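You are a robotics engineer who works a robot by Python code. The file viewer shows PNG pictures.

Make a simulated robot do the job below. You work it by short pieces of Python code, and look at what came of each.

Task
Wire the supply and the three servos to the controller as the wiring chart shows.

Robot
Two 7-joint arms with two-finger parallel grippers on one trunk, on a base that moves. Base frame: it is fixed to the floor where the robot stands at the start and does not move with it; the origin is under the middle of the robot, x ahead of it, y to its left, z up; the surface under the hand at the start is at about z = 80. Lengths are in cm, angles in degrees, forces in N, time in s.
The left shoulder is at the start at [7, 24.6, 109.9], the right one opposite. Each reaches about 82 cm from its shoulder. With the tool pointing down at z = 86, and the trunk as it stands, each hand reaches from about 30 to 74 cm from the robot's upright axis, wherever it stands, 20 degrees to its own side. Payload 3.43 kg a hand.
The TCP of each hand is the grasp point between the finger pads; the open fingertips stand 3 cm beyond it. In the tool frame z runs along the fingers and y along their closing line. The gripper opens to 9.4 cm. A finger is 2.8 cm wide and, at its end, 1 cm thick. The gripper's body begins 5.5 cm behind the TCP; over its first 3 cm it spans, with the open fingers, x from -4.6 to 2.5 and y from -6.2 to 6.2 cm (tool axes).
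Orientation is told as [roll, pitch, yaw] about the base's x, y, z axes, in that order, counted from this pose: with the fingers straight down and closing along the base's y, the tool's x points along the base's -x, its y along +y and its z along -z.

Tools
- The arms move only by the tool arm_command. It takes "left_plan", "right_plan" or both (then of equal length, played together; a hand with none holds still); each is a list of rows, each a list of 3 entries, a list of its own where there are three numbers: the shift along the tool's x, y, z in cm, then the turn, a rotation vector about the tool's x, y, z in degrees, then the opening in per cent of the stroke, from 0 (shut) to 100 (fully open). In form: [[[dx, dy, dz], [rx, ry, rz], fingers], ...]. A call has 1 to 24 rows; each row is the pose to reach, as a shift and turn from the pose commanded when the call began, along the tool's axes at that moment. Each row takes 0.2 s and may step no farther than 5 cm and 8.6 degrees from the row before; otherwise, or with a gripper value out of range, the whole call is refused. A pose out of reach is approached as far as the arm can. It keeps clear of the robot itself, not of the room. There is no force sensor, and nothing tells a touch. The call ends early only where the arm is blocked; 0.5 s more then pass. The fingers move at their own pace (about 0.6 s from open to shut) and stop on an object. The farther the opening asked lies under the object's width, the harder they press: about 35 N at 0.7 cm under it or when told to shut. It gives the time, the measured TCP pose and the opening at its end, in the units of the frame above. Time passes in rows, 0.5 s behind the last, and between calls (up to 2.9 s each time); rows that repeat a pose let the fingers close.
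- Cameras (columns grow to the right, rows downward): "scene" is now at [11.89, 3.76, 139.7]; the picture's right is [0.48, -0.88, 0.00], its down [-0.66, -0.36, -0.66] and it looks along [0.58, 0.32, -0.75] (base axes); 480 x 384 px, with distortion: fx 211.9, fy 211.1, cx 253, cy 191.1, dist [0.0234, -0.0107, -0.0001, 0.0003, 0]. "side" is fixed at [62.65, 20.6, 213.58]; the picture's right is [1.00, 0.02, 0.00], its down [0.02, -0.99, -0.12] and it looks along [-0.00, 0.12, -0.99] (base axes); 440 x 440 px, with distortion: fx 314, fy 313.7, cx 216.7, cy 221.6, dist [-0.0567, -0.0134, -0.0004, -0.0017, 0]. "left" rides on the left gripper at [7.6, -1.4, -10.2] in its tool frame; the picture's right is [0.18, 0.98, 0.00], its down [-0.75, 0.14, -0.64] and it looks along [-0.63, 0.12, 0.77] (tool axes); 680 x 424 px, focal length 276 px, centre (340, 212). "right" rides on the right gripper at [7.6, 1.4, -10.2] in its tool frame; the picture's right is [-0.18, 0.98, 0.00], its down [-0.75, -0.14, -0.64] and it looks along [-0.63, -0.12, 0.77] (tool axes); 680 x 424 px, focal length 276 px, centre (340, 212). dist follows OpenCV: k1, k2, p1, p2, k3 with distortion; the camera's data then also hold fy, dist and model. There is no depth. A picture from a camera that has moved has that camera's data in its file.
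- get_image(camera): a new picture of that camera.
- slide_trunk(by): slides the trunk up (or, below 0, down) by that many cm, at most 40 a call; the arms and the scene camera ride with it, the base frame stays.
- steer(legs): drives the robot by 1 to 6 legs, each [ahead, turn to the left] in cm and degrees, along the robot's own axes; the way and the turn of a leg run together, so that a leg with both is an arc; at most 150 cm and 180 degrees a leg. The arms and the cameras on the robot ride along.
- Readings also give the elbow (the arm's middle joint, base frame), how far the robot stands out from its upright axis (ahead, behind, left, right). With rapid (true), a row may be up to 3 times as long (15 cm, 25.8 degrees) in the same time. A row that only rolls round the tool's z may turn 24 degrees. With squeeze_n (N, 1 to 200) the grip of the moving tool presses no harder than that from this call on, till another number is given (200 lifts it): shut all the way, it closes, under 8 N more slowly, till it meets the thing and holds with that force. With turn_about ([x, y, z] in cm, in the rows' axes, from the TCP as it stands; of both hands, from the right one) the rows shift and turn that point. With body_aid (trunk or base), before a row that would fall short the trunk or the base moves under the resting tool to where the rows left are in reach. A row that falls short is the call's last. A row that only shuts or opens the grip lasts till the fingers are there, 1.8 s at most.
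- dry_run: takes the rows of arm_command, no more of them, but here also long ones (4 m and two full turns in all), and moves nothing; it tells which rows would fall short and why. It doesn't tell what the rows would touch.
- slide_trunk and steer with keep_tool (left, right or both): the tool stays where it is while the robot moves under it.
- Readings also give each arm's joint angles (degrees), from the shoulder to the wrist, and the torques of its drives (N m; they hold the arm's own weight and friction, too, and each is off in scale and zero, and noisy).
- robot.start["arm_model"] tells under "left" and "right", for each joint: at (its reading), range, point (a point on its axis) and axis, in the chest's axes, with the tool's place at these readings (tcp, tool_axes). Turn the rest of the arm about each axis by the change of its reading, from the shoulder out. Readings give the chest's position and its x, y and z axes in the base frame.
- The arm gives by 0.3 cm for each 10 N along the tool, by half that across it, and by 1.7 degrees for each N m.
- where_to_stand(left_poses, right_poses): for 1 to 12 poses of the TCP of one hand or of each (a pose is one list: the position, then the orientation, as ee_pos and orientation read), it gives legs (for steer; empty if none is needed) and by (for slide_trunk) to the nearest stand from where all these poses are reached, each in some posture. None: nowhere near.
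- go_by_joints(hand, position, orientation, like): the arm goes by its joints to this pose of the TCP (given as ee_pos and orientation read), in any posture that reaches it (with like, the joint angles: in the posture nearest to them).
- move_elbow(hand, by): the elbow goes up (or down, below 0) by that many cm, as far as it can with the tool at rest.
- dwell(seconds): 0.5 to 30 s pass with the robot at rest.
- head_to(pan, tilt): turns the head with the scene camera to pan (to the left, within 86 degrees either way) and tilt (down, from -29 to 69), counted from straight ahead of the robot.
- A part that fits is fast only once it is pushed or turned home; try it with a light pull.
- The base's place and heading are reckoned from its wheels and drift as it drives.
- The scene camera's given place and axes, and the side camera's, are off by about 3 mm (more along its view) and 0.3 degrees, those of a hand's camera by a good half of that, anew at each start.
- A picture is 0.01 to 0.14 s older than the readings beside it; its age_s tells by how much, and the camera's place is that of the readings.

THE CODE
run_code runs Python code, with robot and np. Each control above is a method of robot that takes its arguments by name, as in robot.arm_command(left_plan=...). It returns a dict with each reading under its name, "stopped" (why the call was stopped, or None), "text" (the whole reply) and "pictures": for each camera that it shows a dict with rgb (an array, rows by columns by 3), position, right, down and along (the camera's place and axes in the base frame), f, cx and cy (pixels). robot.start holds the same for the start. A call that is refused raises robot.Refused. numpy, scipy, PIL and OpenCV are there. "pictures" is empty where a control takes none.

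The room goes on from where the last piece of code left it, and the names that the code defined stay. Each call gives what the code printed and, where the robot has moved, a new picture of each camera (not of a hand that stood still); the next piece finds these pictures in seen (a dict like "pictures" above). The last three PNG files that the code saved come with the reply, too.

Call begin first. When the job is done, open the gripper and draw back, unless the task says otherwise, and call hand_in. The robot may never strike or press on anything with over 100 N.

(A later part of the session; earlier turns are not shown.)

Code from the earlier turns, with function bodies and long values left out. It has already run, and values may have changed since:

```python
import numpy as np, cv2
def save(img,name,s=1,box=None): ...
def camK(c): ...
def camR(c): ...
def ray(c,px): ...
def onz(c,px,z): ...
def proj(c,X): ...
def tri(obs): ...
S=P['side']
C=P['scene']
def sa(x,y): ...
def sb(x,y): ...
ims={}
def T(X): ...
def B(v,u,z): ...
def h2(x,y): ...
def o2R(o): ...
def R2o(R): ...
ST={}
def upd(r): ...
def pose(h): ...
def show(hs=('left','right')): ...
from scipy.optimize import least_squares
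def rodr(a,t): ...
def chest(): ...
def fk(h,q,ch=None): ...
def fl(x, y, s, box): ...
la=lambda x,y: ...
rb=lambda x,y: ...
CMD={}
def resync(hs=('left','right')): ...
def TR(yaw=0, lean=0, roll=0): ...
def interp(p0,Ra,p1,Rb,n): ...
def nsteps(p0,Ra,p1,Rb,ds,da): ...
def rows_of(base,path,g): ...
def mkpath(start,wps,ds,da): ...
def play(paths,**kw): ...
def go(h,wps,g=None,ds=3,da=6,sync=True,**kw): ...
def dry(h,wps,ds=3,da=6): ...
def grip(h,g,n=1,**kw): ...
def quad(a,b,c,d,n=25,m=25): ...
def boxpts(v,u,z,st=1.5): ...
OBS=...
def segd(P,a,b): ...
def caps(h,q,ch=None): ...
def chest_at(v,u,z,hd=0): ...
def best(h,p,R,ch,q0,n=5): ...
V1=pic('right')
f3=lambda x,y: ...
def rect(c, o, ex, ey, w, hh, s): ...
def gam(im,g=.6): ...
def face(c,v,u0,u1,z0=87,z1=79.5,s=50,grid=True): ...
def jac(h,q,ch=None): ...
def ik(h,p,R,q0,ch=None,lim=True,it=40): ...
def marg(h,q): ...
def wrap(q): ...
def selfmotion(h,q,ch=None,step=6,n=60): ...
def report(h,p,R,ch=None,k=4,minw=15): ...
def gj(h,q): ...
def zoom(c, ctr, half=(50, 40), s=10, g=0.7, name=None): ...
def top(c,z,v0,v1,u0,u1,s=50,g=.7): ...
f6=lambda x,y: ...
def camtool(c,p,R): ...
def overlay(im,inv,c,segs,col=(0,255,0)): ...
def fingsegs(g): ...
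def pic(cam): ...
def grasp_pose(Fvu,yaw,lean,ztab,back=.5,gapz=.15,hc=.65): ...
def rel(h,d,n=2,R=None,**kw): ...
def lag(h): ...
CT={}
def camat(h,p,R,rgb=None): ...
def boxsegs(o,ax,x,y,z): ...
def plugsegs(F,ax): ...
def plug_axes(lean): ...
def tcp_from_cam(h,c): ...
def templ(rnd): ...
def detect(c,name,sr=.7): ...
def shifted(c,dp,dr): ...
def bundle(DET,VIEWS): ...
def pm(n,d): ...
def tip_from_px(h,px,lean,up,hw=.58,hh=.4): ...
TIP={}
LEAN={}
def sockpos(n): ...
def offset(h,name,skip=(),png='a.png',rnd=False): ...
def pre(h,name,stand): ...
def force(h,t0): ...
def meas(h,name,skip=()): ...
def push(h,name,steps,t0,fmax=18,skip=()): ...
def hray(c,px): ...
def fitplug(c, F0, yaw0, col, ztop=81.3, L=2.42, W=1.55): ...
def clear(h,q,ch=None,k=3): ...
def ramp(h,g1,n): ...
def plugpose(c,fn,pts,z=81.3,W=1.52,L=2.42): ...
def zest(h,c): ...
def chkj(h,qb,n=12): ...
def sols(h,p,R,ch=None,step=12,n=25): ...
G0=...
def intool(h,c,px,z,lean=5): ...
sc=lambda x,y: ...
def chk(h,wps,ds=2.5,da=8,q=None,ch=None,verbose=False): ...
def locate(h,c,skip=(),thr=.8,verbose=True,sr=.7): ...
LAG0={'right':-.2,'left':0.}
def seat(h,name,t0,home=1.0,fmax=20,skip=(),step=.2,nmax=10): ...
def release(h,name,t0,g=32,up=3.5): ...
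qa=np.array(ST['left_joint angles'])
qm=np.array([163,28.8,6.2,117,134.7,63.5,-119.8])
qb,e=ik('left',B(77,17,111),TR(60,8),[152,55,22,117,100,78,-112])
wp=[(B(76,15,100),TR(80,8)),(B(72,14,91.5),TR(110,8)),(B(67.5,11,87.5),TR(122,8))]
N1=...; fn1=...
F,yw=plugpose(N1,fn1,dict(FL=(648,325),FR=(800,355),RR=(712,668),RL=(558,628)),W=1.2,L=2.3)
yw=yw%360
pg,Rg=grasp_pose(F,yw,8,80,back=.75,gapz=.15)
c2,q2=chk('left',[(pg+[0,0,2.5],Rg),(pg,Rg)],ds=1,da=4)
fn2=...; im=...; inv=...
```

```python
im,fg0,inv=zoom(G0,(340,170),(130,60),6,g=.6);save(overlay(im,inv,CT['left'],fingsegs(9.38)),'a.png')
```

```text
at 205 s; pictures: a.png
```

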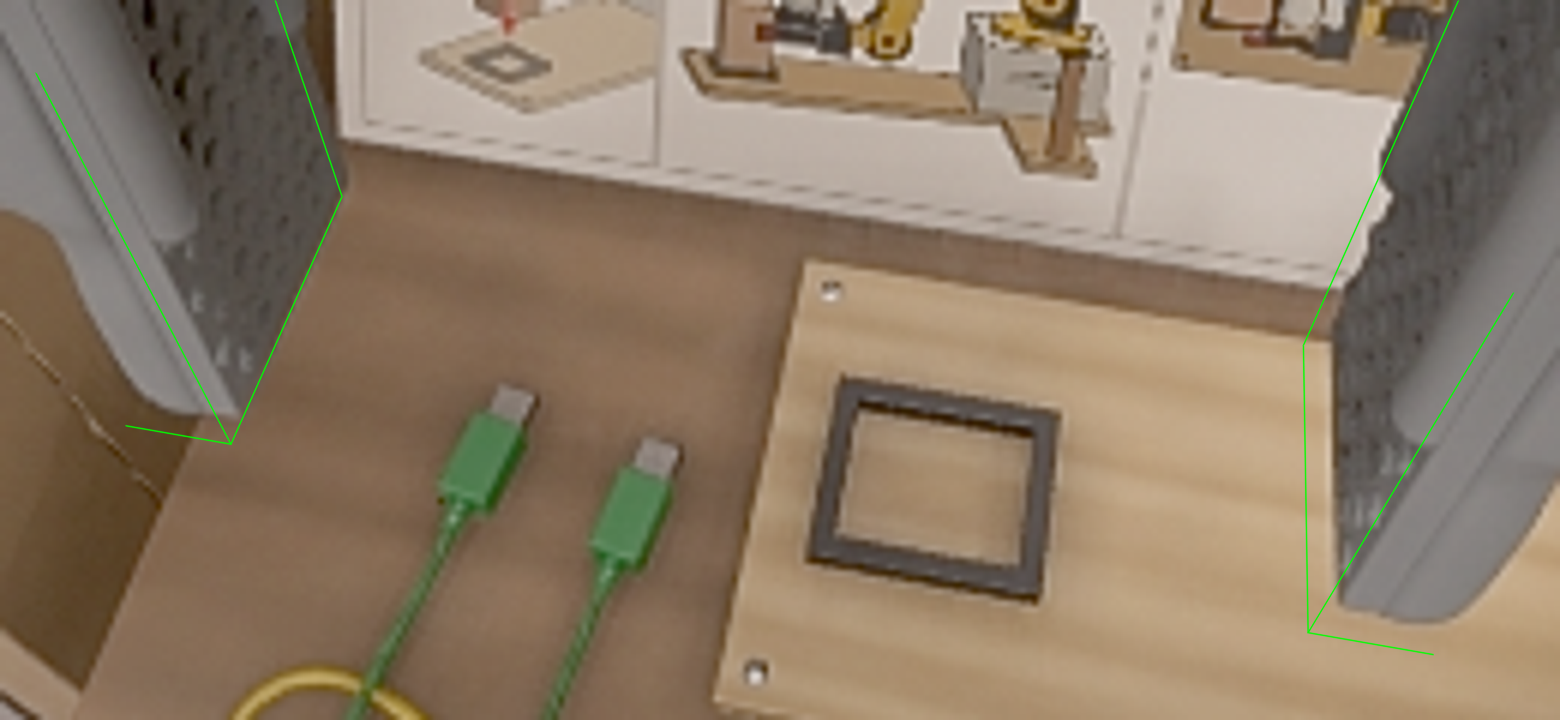

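```python
_,f8,_=zoom(N1,(340,180),(90,60),8)
ob=[((1.4,1,3),9.38,fg0(238,417)),((-1.4,1,3),9.38,fg0(347,172)),((1.4,-1,3),9.38,fg0(1340,606)),((-1.4,-1,3),9.38,fg0(1332,325)),((1.4,1,3),3.37,f8(432,712)),((-1.4,1,3),3.37,f8(538,380)),((1.4,-1,3),3.37,f8(978,803))]
def f(x):
    c=shifted(CT['left'],x[:3],np.zeros(3));return np.concatenate([proj(c,[P_[0],P_[1]*(g+x[3])/2,P_[2]])[0]-px for P_,g,px in ob]+[x[:3]/.3*.4])
s=least_squares(f,np.zeros(4));print(s.x,s.fun,CT['left']['position']+s.x[:3])
DC={'left':s.x[:3].copy(),'right':np.zeros(3)}
CT0={h:dict(CT[h]) for h in CT};CT['left']=shifted(CT['left'],DC['left'],np.zeros(3))
def pic(cam):
    r=upd(robot.get_image(camera=cam));c=dict(r['pictures'][cam])
    if cam in DC: c['position']=c['position']+pose(cam)[1]@DC[cam]
    return c
N2=pic('left');print(zest('left',N2))
for n,px,z in [('apex',(695,188),80.92),('pinL',(652,255),80.65),('pinR',(742,250),80.65),('FL',(575,287),81.25),('FR',(780,318),81.25),('RR',(712,682),81.25),('RL',(492,640),81.25),('cab',(570,865),80.65)]:
    print(n,intool('left',N2,fn2(*px),z,8))
```

```text
[0.21 0.12 0.1  0.21] [-0.1  -0.11 -0.25 -0.26  0.17 -0.32  0.21  0.2  -0.1  -0.02  0.36  1.09 -0.26 -0.47  0.28  0.17  0.14] [  7.76  -1.35 -10.08]
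[83.84 83.96 83.99]
apex [ 2.76  0.16 -3.03]
pinL [ 2.41  0.36 -3.3 ]
pinR [ 2.53 -0.17 -3.3 ]
FL [ 1.76  0.7  -2.71]
FR [ 1.75 -0.51 -2.7 ]
RR [-0.54 -0.49 -2.71]
RL [-0.5   0.72 -2.71]
cab [-1.46  0.13 -3.31]
at 205 s; pictures: none, as the robot has not moved
```

```python
def touch(h,maxd=1.0,step=.15):
    t0=np.array(ST[h+'_joint torques']);z0=None
    for i in range(int(maxd/step)+1):
        rel(h,(0,0,-step),n=1);c=pic(h);F=force(h,t0);z=zest(h,c);print('cmd',round(CMD[h][0][2],2),z,round(z.mean()-CMD[h][0][2],2),'Fz',F[2].round(1))
        if F[2]<-4:return True
    return False
yw=np.radians(119);rel('left',(-np.sin(yw)*.11,np.cos(yw)*.11,-.3))
touch('left',.6)
```

```text
cmd 83.37 [83.43 83.52 83.59] 0.15 Fz -2.6
cmd 83.22 [83.27 83.44 83.41] 0.16 Fz -2.2
cmd 83.07 [83.2  83.28 83.27] 0.18 Fz -0.8
cmd 82.92 [83.19 83.28 83.26] 0.33 Fz -7.2
at 208 s; pictures: scene, left, side
```

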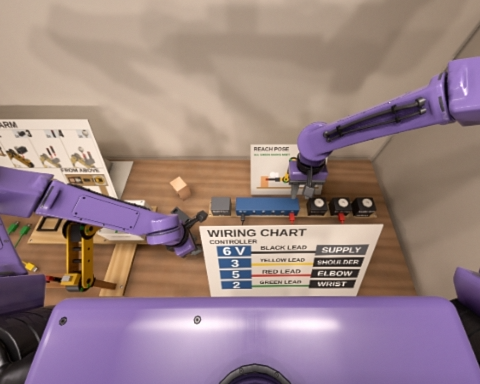

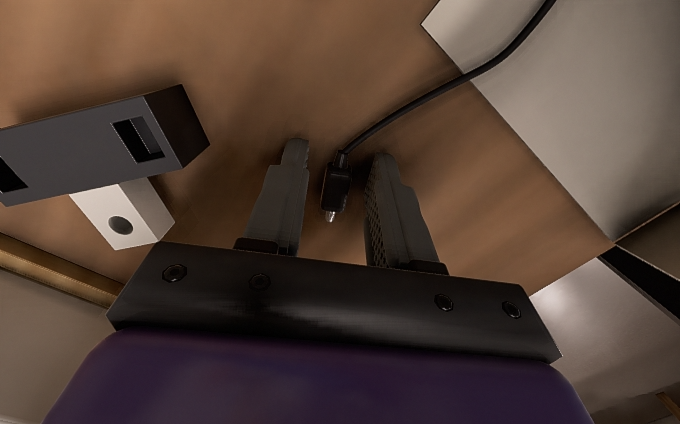

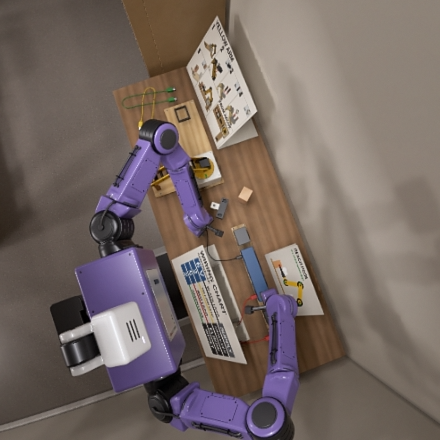

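```python
rel('left',(0,0,.23),n=1)
ramp('left',19,4);N3=pic('left');print(ST['left_finger_gap'],zest('left',N3))
ramp('left',6,3);grip('left',0,2);N4=pic('left');print(ST['left_finger_gap'],zest('left',N4),lag('left'))
a,fn3,_=zoom(N3,(340,185),(35,45),10,g=.45);b,fn4,_=zoom(N4,(340,185),(35,45),10,g=.45);save(np.hstack([a,b]),'a.png')
```

```text
1.78 [83.18 83.5  83.32]
1.3 [83.23 83.48 83.31] (array([0.24, 0.07, 0.08]), array([0.32, 0.16, 0.36]))
at 211 s; pictures: scene, left, side, a.png
```

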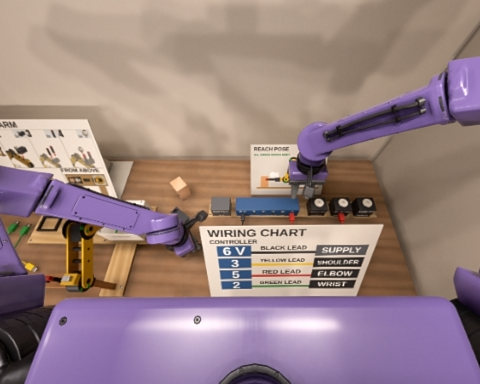

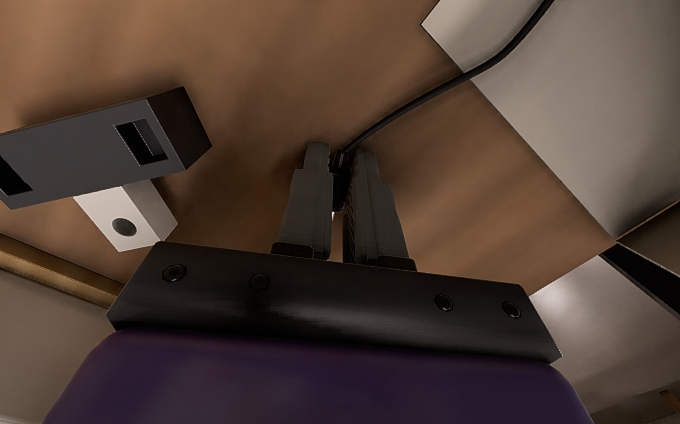

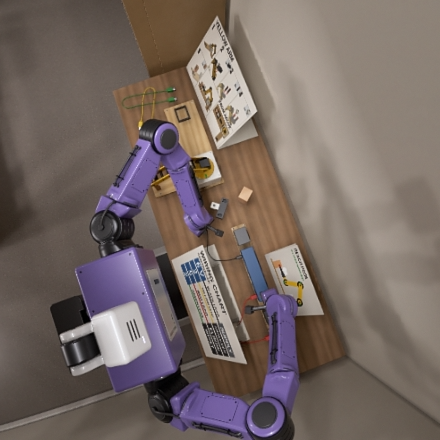

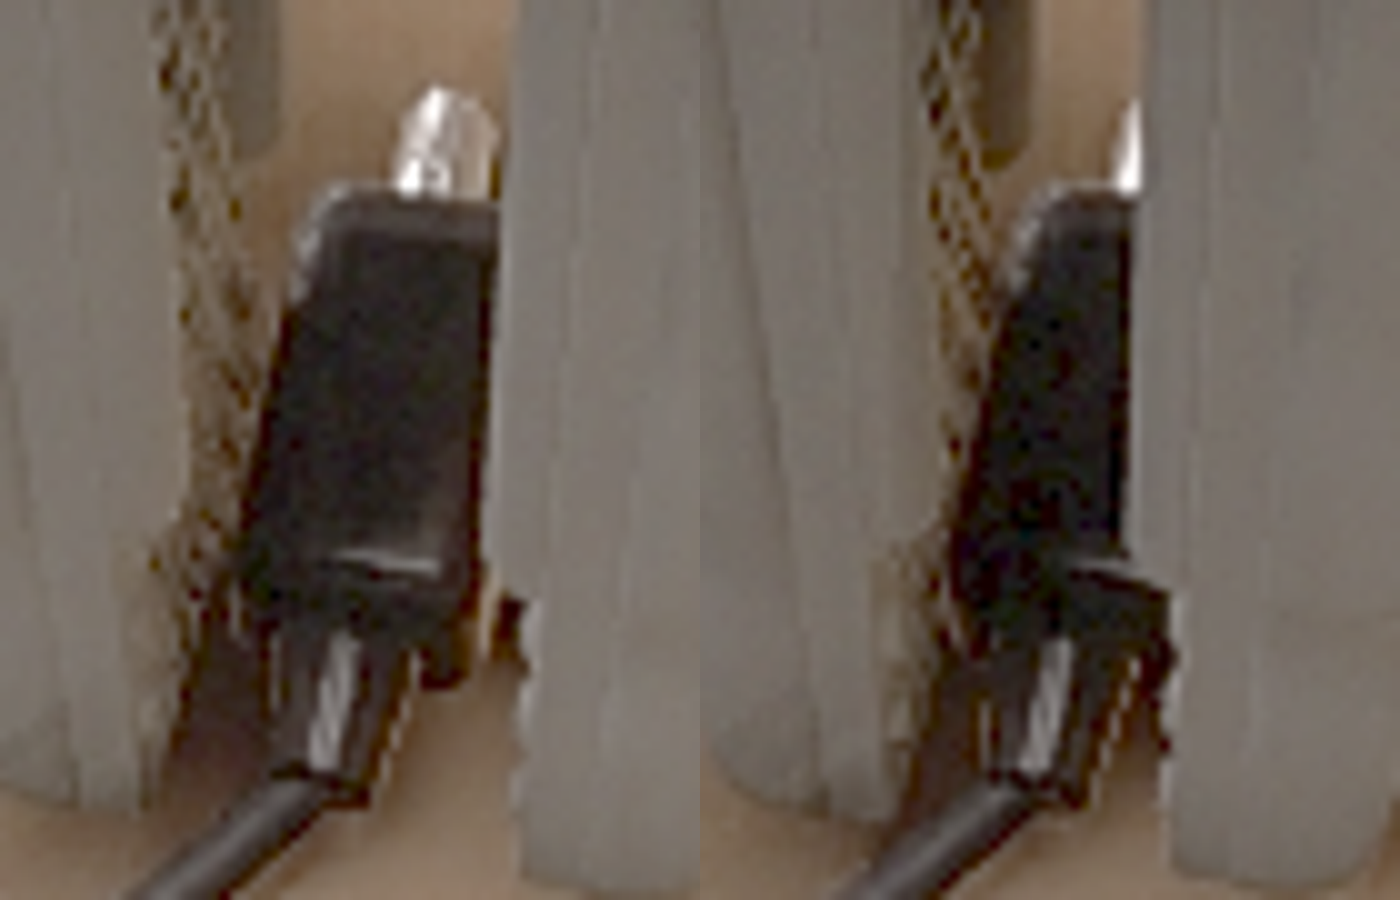

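```python
LEAN['left']=8;LAG0['left']=.15
TIP['left']=tip_from_px('left',fn4(469,86),8,-2.6+.28,hw=0,hh=.28);print(TIP)
p,R=pre('left','sup',1.0);R=TR(0,8);print(T(p))
wp=[(CMD['left'][0]+[0,0,4],None),(B(67.5,9,87.5),TR(90,8)),(B(70,6,87.5),TR(45,8)),(B(71.5,2.5,87),TR(5,8)),(p,R)]
c2,q2=chk('left',wp,ds=2,da=6)
if c2>2.5:
    go('left',wp,sync=False,ds=1,da=5);show(['left'])
    e,Y1=offset('left','sup',rnd=True)
```

```text
{'right': array([ 2.78, -0.02, -2.58]), 'left': array([ 2.68,  0.  , -2.6 ])}
[72.84  1.66 85.81]
chk (3.4, 'body2', 'boxes') err 0.0 marg 10 q [ 107   15   33  107   96   45 -121] elb [ 69.31  20.99 131.4 ]
left vuz [72.89  1.63 85.96] ori [0.  7.8 0.1] gap 1.3 elb [ 69.13  21.28 131.2 ] q [ 107.    16.1   34.3  107.6   94.4   45.6 -120.5]
base [ 34.05  -9.8  125.32] 0.40000000000000213 t 218.1 stopped None
used {'1': 0.9, '2': 0.9} shift [ 0.14  0.06 -0.15] [0.01 0.   0.  ] res 0.06
tip-socket (v,u,z) [-0.91  0.01 -0.01] plug yaw,pitch,roll [ 0.38  0.24 -0.05] lag [ 0.05 -0.04  0.15]
at 218 s; pictures: scene, left, side, a.png
```

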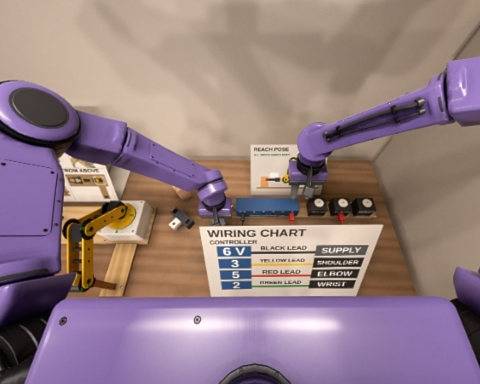

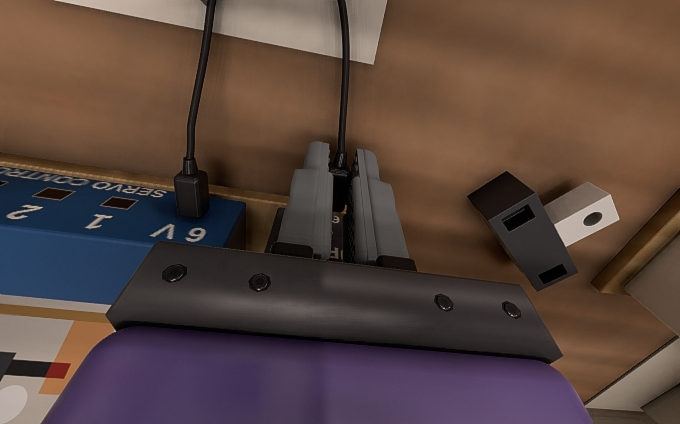

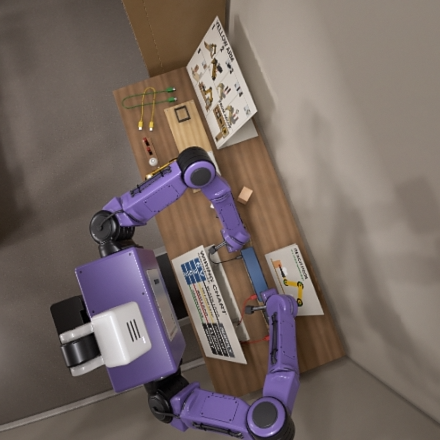

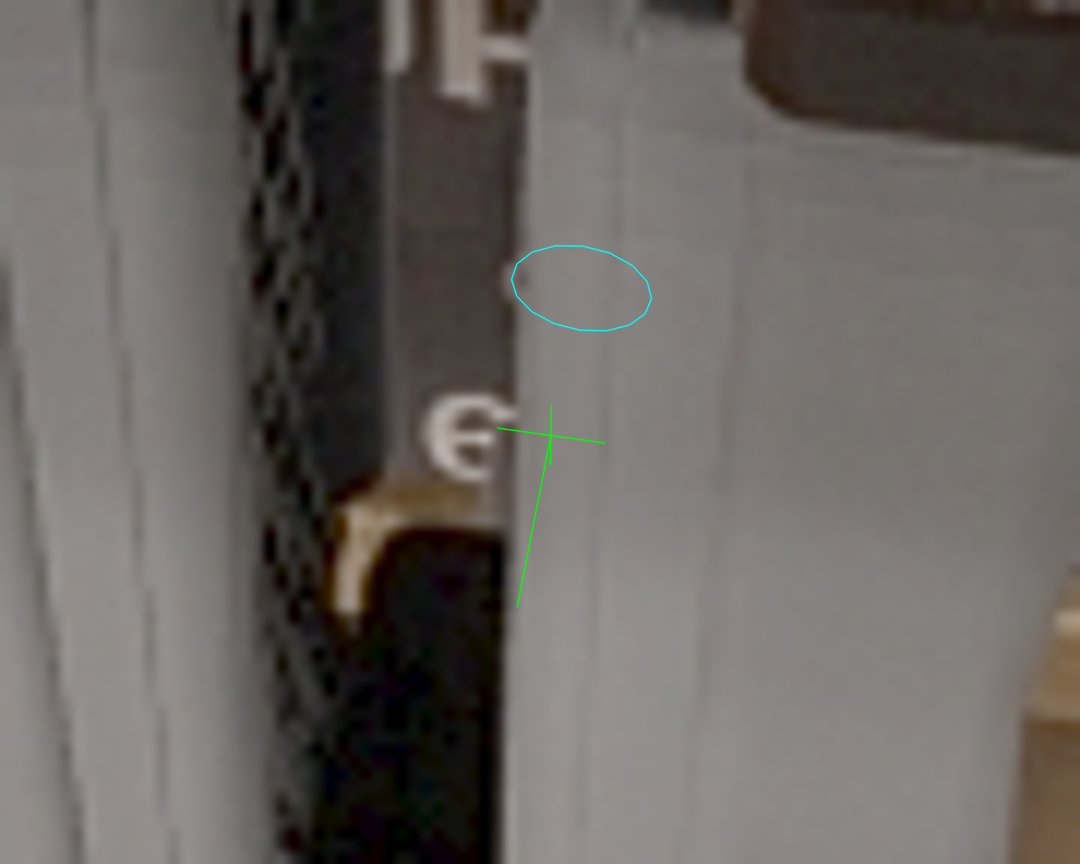

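```python
rel('left',(-e[0]-.3,-e[1],-e[2]+.03));e,Y2=offset('left','sup',rnd=True,png='b.png')
rel('left',(.05,-e[1]*.7,(-e[2]+.03)*.7),n=1)
tq0=np.array(ST['left_joint torques'])
push('left','sup',[.2,.2,.2,.2],tq0,8)
e,Y3=offset('left','sup',rnd=True)
```

```text
used {'1': 0.88, '2': 0.86} shift [ 0.19  0.09 -0.33] [ 0.02  0.01 -0.  ] res 0.1
tip-socket (v,u,z) [-0.29  0.08 -0.05] plug yaw,pitch,roll [ 0.45  0.16 -0.07] lag [ 0.03 -0.08  0.11]
step 0.2 e [-0.06 -0.02  0.02] lag [ 0.09 -0.05 -0.01] [-0.  -0.2 -0.1] F [ 0.33 -0.01 -1.32] gap 1.3
step 0.2 e [ 0.06 -0.01 -0.06] lag [ 0.02 -0.08  0.  ] [ 0.  -0.  -0.1] F [2.81 0.11 2.3 ] gap 1.3
step 0.2 e [ 0.22 -0.01 -0.08] lag [-0.14  0.06  0.  ] [ 0.  -0.  -0.1] F [4.34 0.2  1.74] gap 1.3
step 0.2 e [ 0.33 -0.02 -0.1 ] lag [-0.16  0.06 -0.11] [ 0. -0.  0.] F [5.31 0.36 1.33] gap 1.3
used {'1': 0.9, '2': 0.89} shift [ 0.09  0.06 -0.36] [ 0.02  0.01 -0.01] res 0.14
tip-socket (v,u,z) [ 0.33 -0.02 -0.1 ] plug yaw,pitch,roll [ 0.35 -0.17 -0.15] lag [-0.16  0.06 -0.11]
at 222 s; pictures: scene, left, side, b.png, a.png
```

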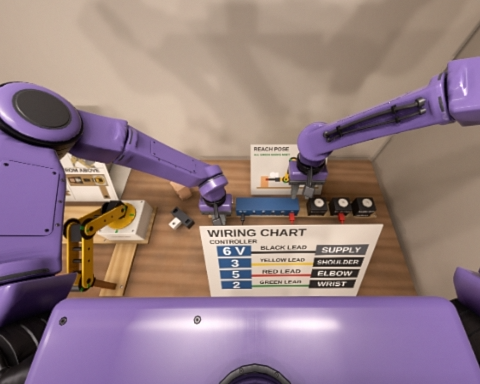

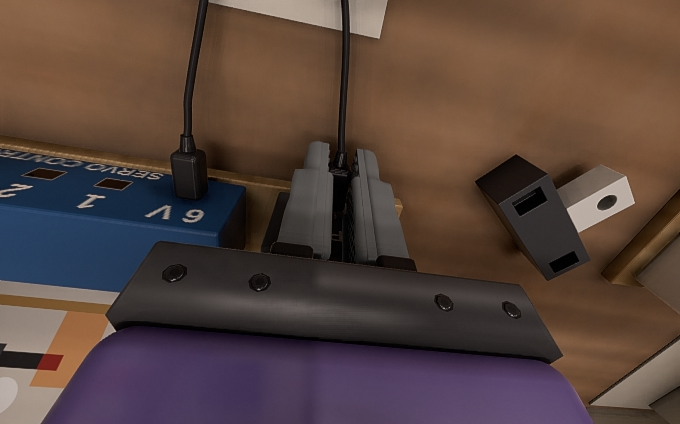

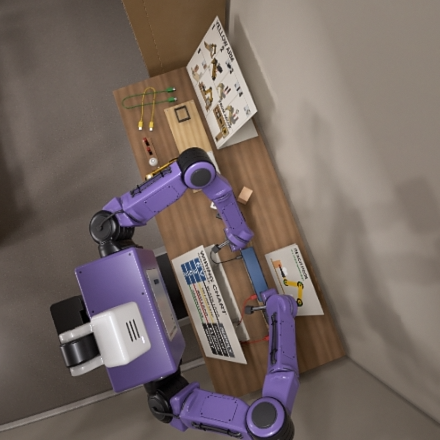

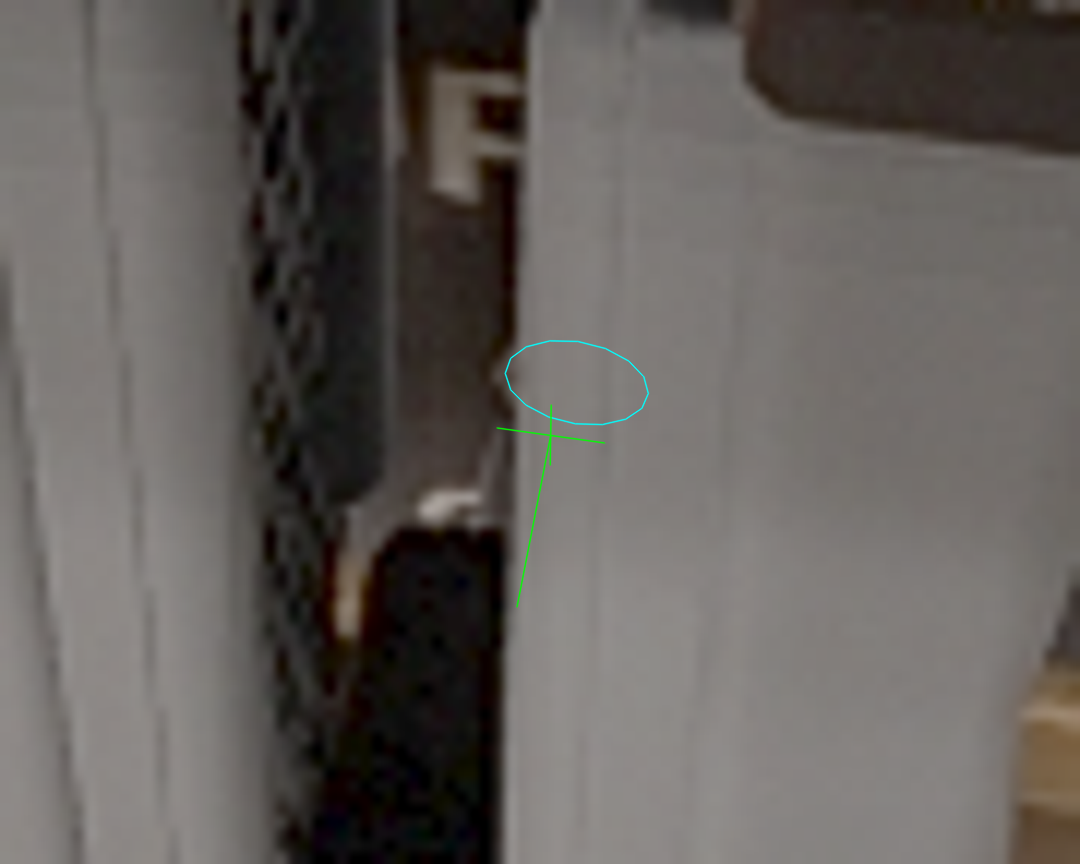

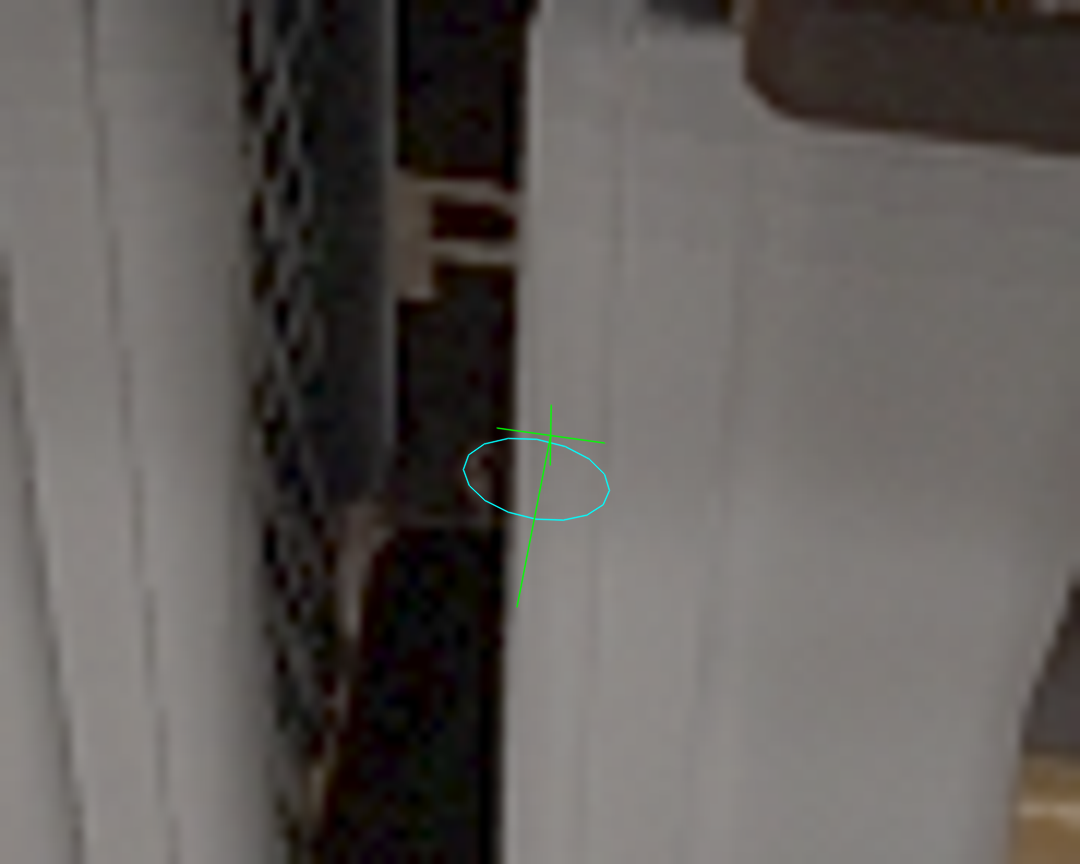

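```python
rel('left',(0,0,-.08),n=1);LAG0['left']=.08
ok=seat('left','sup',tq0,home=.7,fmax=18);print(ok)
Y4=pic('left')
a,_,_=zoom(Y2,(340,185),(35,45),10,g=.45);b,_,_=zoom(Y4,(340,185),(35,45),10,g=.45);save(np.hstack([a,b]),'a.png')
```

```text
e [ 0.39  0.01 -0.04] lag [-0.35 -0.07  0.11] F [ 7.44  0.17 -1.41]
e [ 0.46  0.01 -0.04] lag [-0.46 -0.   -0.02] F [ 9.16  0.33 -1.75]
e [ 0.87 -0.01 -0.09] lag [-0.08 -0.09  0.14] F [ 8.74  0.34 -1.92]
e [ 0.92  0.   -0.06] lag [-0.32  0.05  0.05] F [ 9.23  0.4  -1.27]
e [ 0.93 -0.01 -0.08] lag [-0.5   0.05  0.06] F [11.72  0.05 -1.71]
e [ 0.96 -0.02 -0.1 ] lag [-0.69  0.05  0.07] F [15.17 -0.21 -1.96]
True
at 226 s; pictures: scene, left, side, a.png
```

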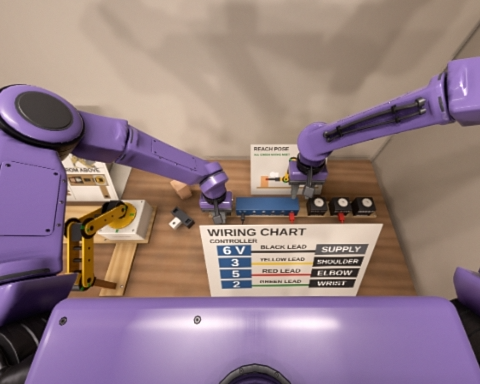

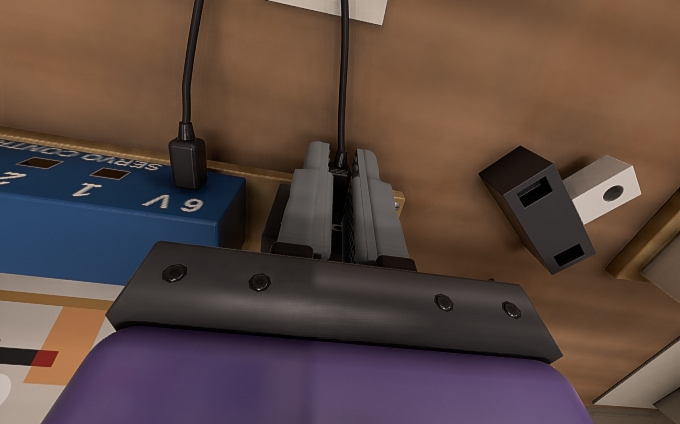

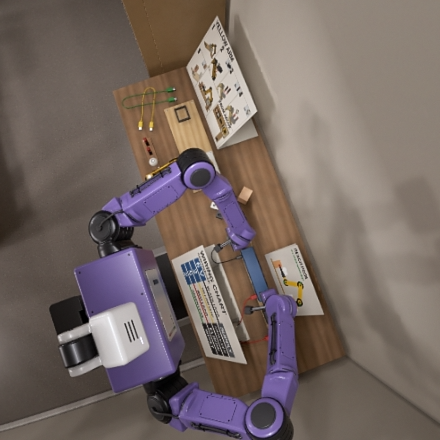

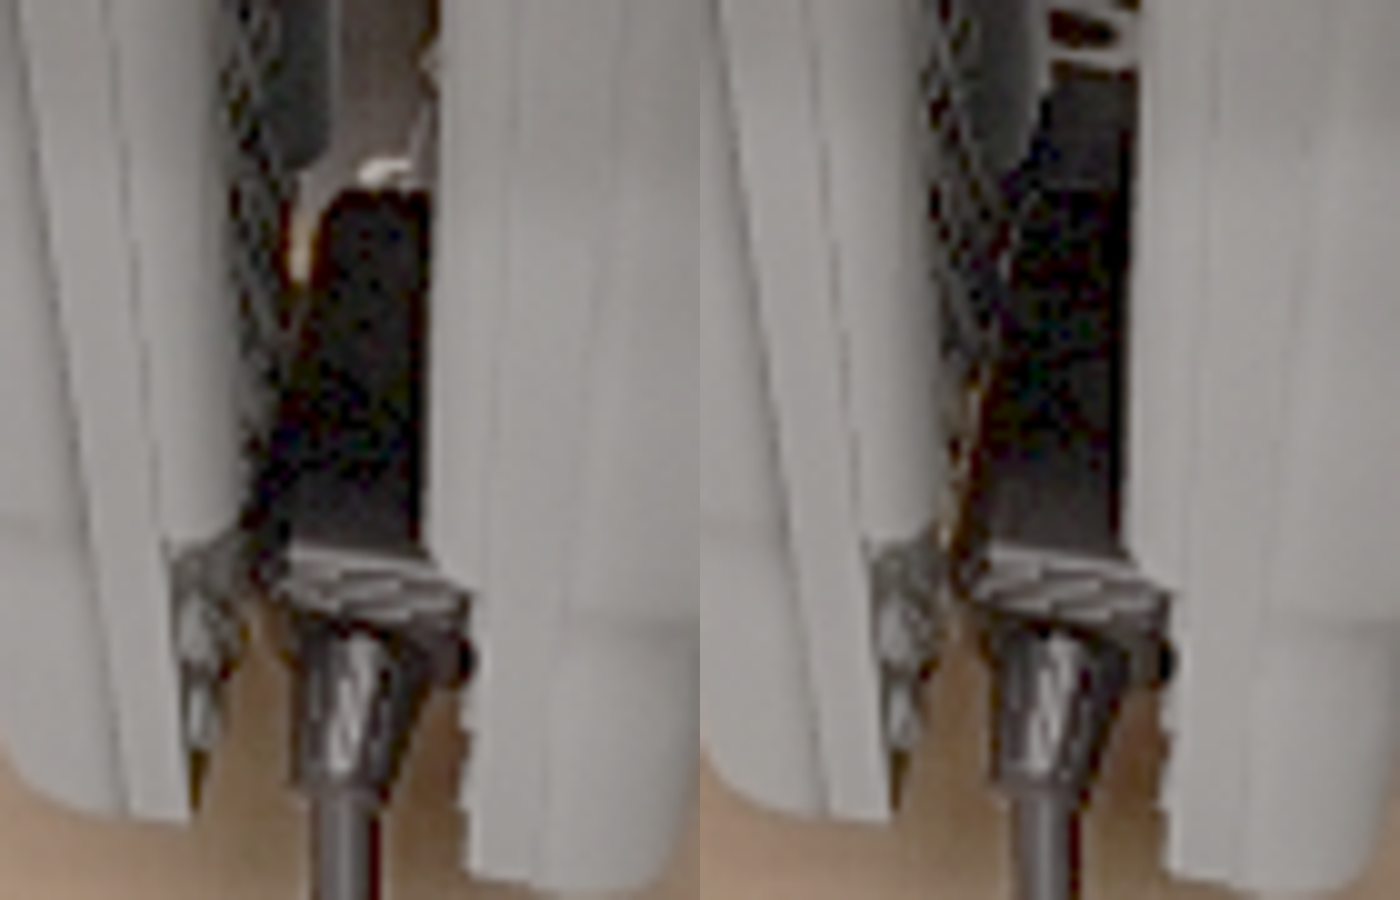

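```python
release('left','sup',tq0)
Y5=pic('left');save(Y5['rgb'][::-1,::-1],'a.png',3,(200,130,620,400))
im,f,inv=zoom(G0,(400,75),(100,75),7,g=.7,name='b.png')
save(top(G0,80.6,44,80,88,52,28),'c.png')
```

```text
step -1.0244004382820995 e [ 0.93 -0.01 -0.06] lag [0.28 0.06 0.03] [ 0.3  -0.4   0.06] F [-1.51 -0.3  -1.02] gap 1.3
step 0.5 e [ 0.91  0.01 -0.07] lag [-0.2   0.05  0.05] [ 0.  -0.  -0.1] F [ 5.83  0.47 -0.68] gap 1.3
step -0.3 e [ 0.91  0.   -0.07] lag [0.09 0.05 0.04] [-0.  -0.1 -0.1] F [1.4  0.16 1.33] gap 1.3
at 231 s; pictures: scene, left, side, a.png, b.png, c.png
```

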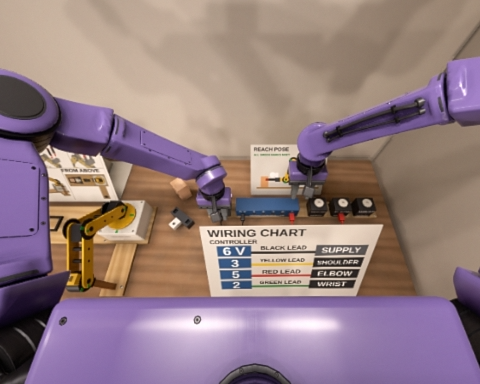

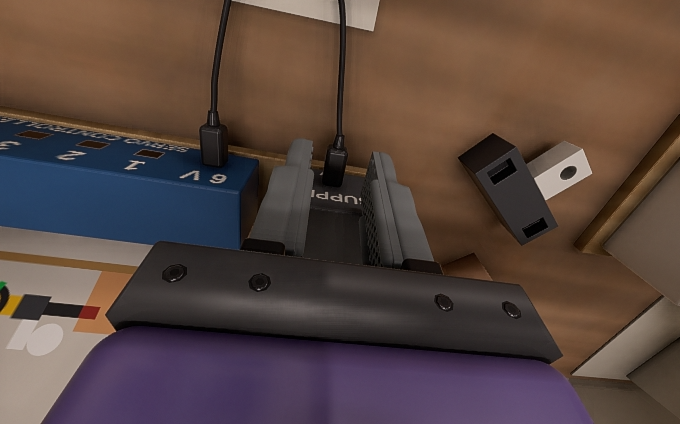

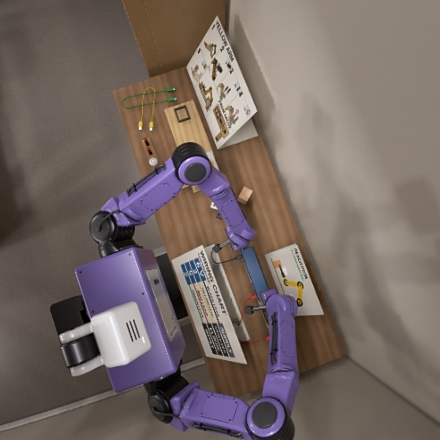

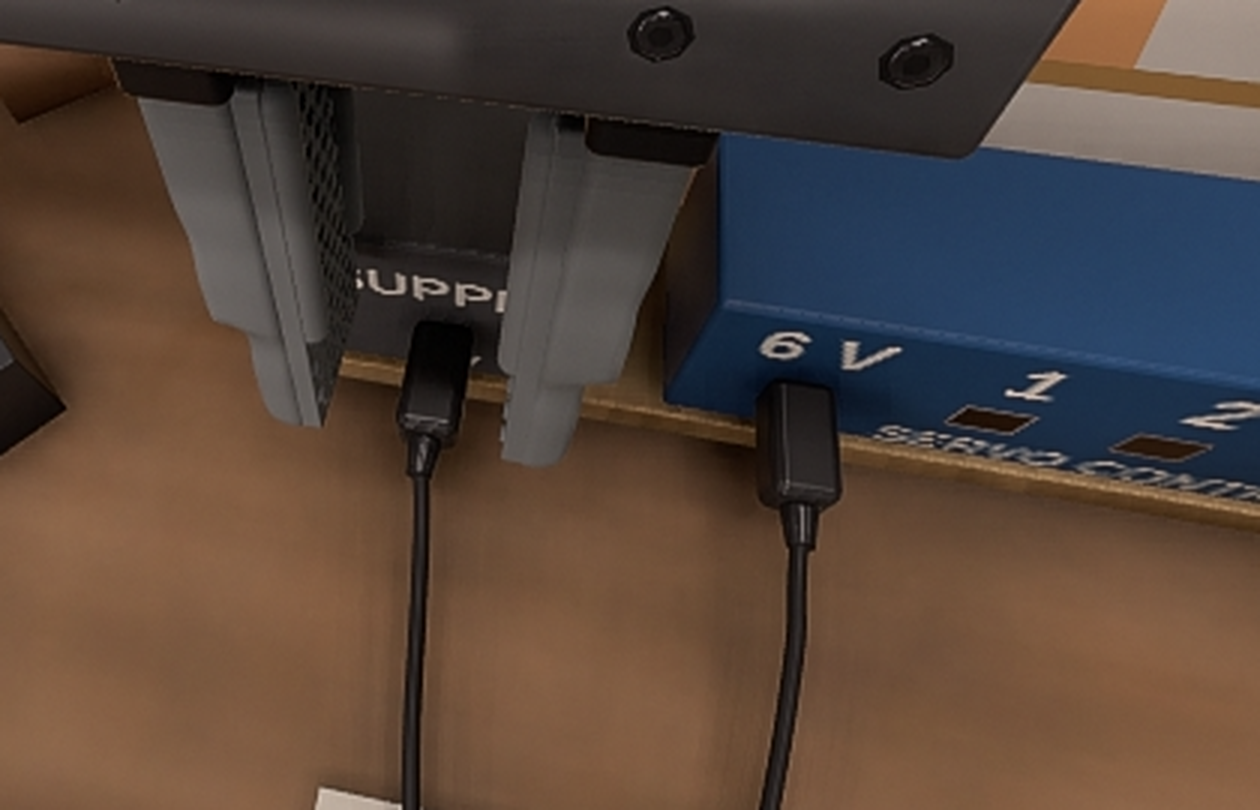

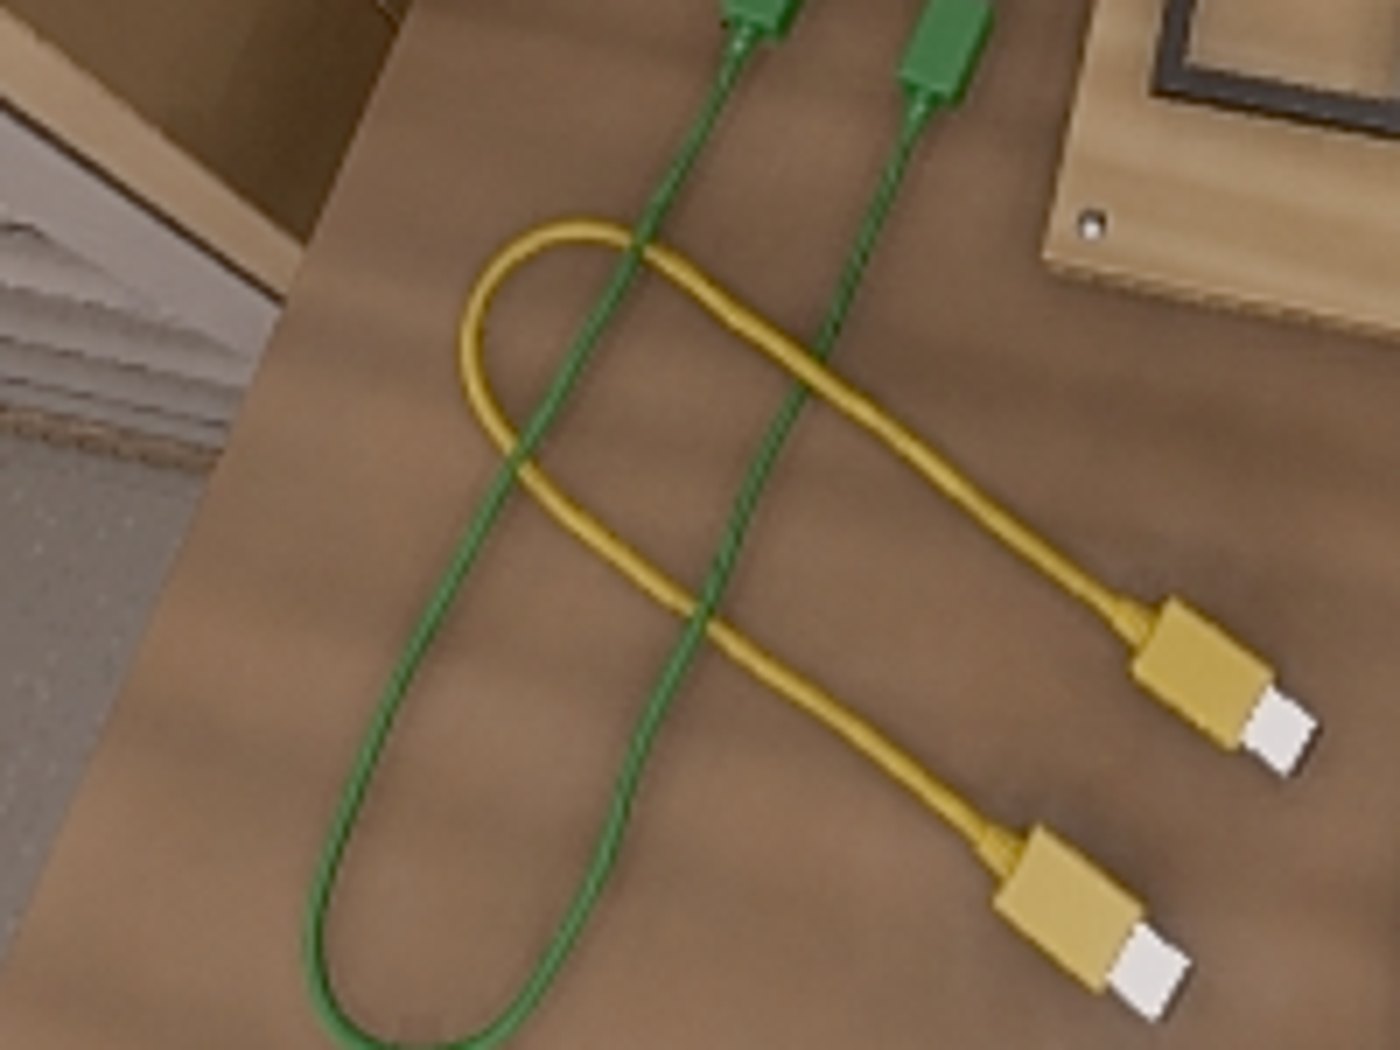

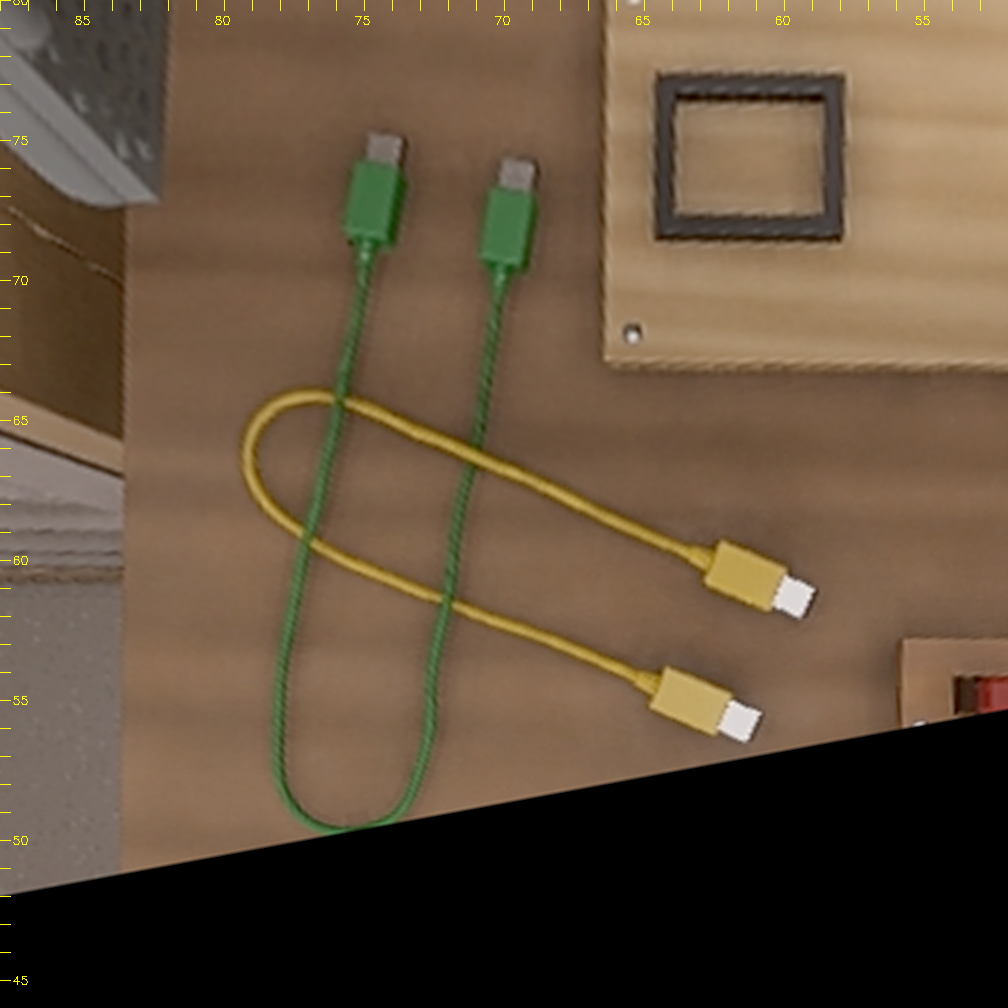

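```python
wl=[(B(77,4,93),TR(0,8)),(B(77,8,104),TR(0,5)),(B(76,6,114),TR(0,5))]
c2,q2=chk('left',wl,ds=2)
wr=[(B(78,-20,106),TR(0,5)),(B(76,-17,114),TR(0,5))]
c3,q3=chk('right',wr,ds=2)
def vline(rays):
    A=sum(np.eye(2)-np.outer(r,r) for o,r in rays);b=sum((np.eye(2)-np.outer(r,r))@o for o,r in rays);return np.linalg.solve(A,b)
print('cupboard front edge',vline([hray(S,(122,0)),hray(S,(149,76)),hray(G0,fl(0,268,2,(0,0))),hray(G0,fl(445,617,2,(0,0)))]))
print('cupboard back edge',vline([hray(S,(226,0)),hray(S,(224,25)),hray(C,sb(40,0)),hray(V1,fl(0,0,2,(0,0)))][:3]))
print('cupboard door edge',vline([hray(G0,fl(0,330,2,(0,0))),hray(ims[(70,50)],h2(330,0))]))
if min(c2,c3)>3:
    go('left',wl,sync=False,ds=2);go('right',wr,sync=False,ds=2);show()
for pan,tilt in [(85,55),(-85,55)]:
    upd(robot.head_to(pan=pan,tilt=tilt));c=pic('scene');ims[(pan,tilt,1)]=c;save(c['rgb'],f'h{pan}.png',2)
upd(robot.head_to(pan=0,tilt=60));
```

```text
chk (4.8, 'cam', 'chart') err 0.0 marg 20 q [ 147   34   39  117  110   81 -152] elb [ 56.93  29.39 145.22]
chk (5.6, 'cam', 'chart') err 0.0 marg 23 q [147  16  43 110 -14 -74  74] elb [ 59.07 -40.67 147.83]
cupboard front edge [65.05 85.61]
cupboard back edge [103.63  91.06]
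cupboard door edge [132.44 282.42]
left vuz [ 76.1    6.   114.06] ori [-0.1  4.9  0.1] gap 2.96 elb [ 57.17  29.77 144.84] q [ 147.    34.4   40.3  116.6  109.6   81.5 -152. ]
right vuz [ 75.9  -16.96 113.93] ori [-0.2  5.1  0.1] gap 3.0 elb [ 58.81 -40.65 147.97] q [147.1  16.3  42.6 110.4 -13.6 -73.8  73.4]
base [ 34.05  -9.8  125.32] 0.40000000000000213 t 236.7 stopped None
at 244 s; pictures: scene, right, left, side, h85.png, h-85.png
```

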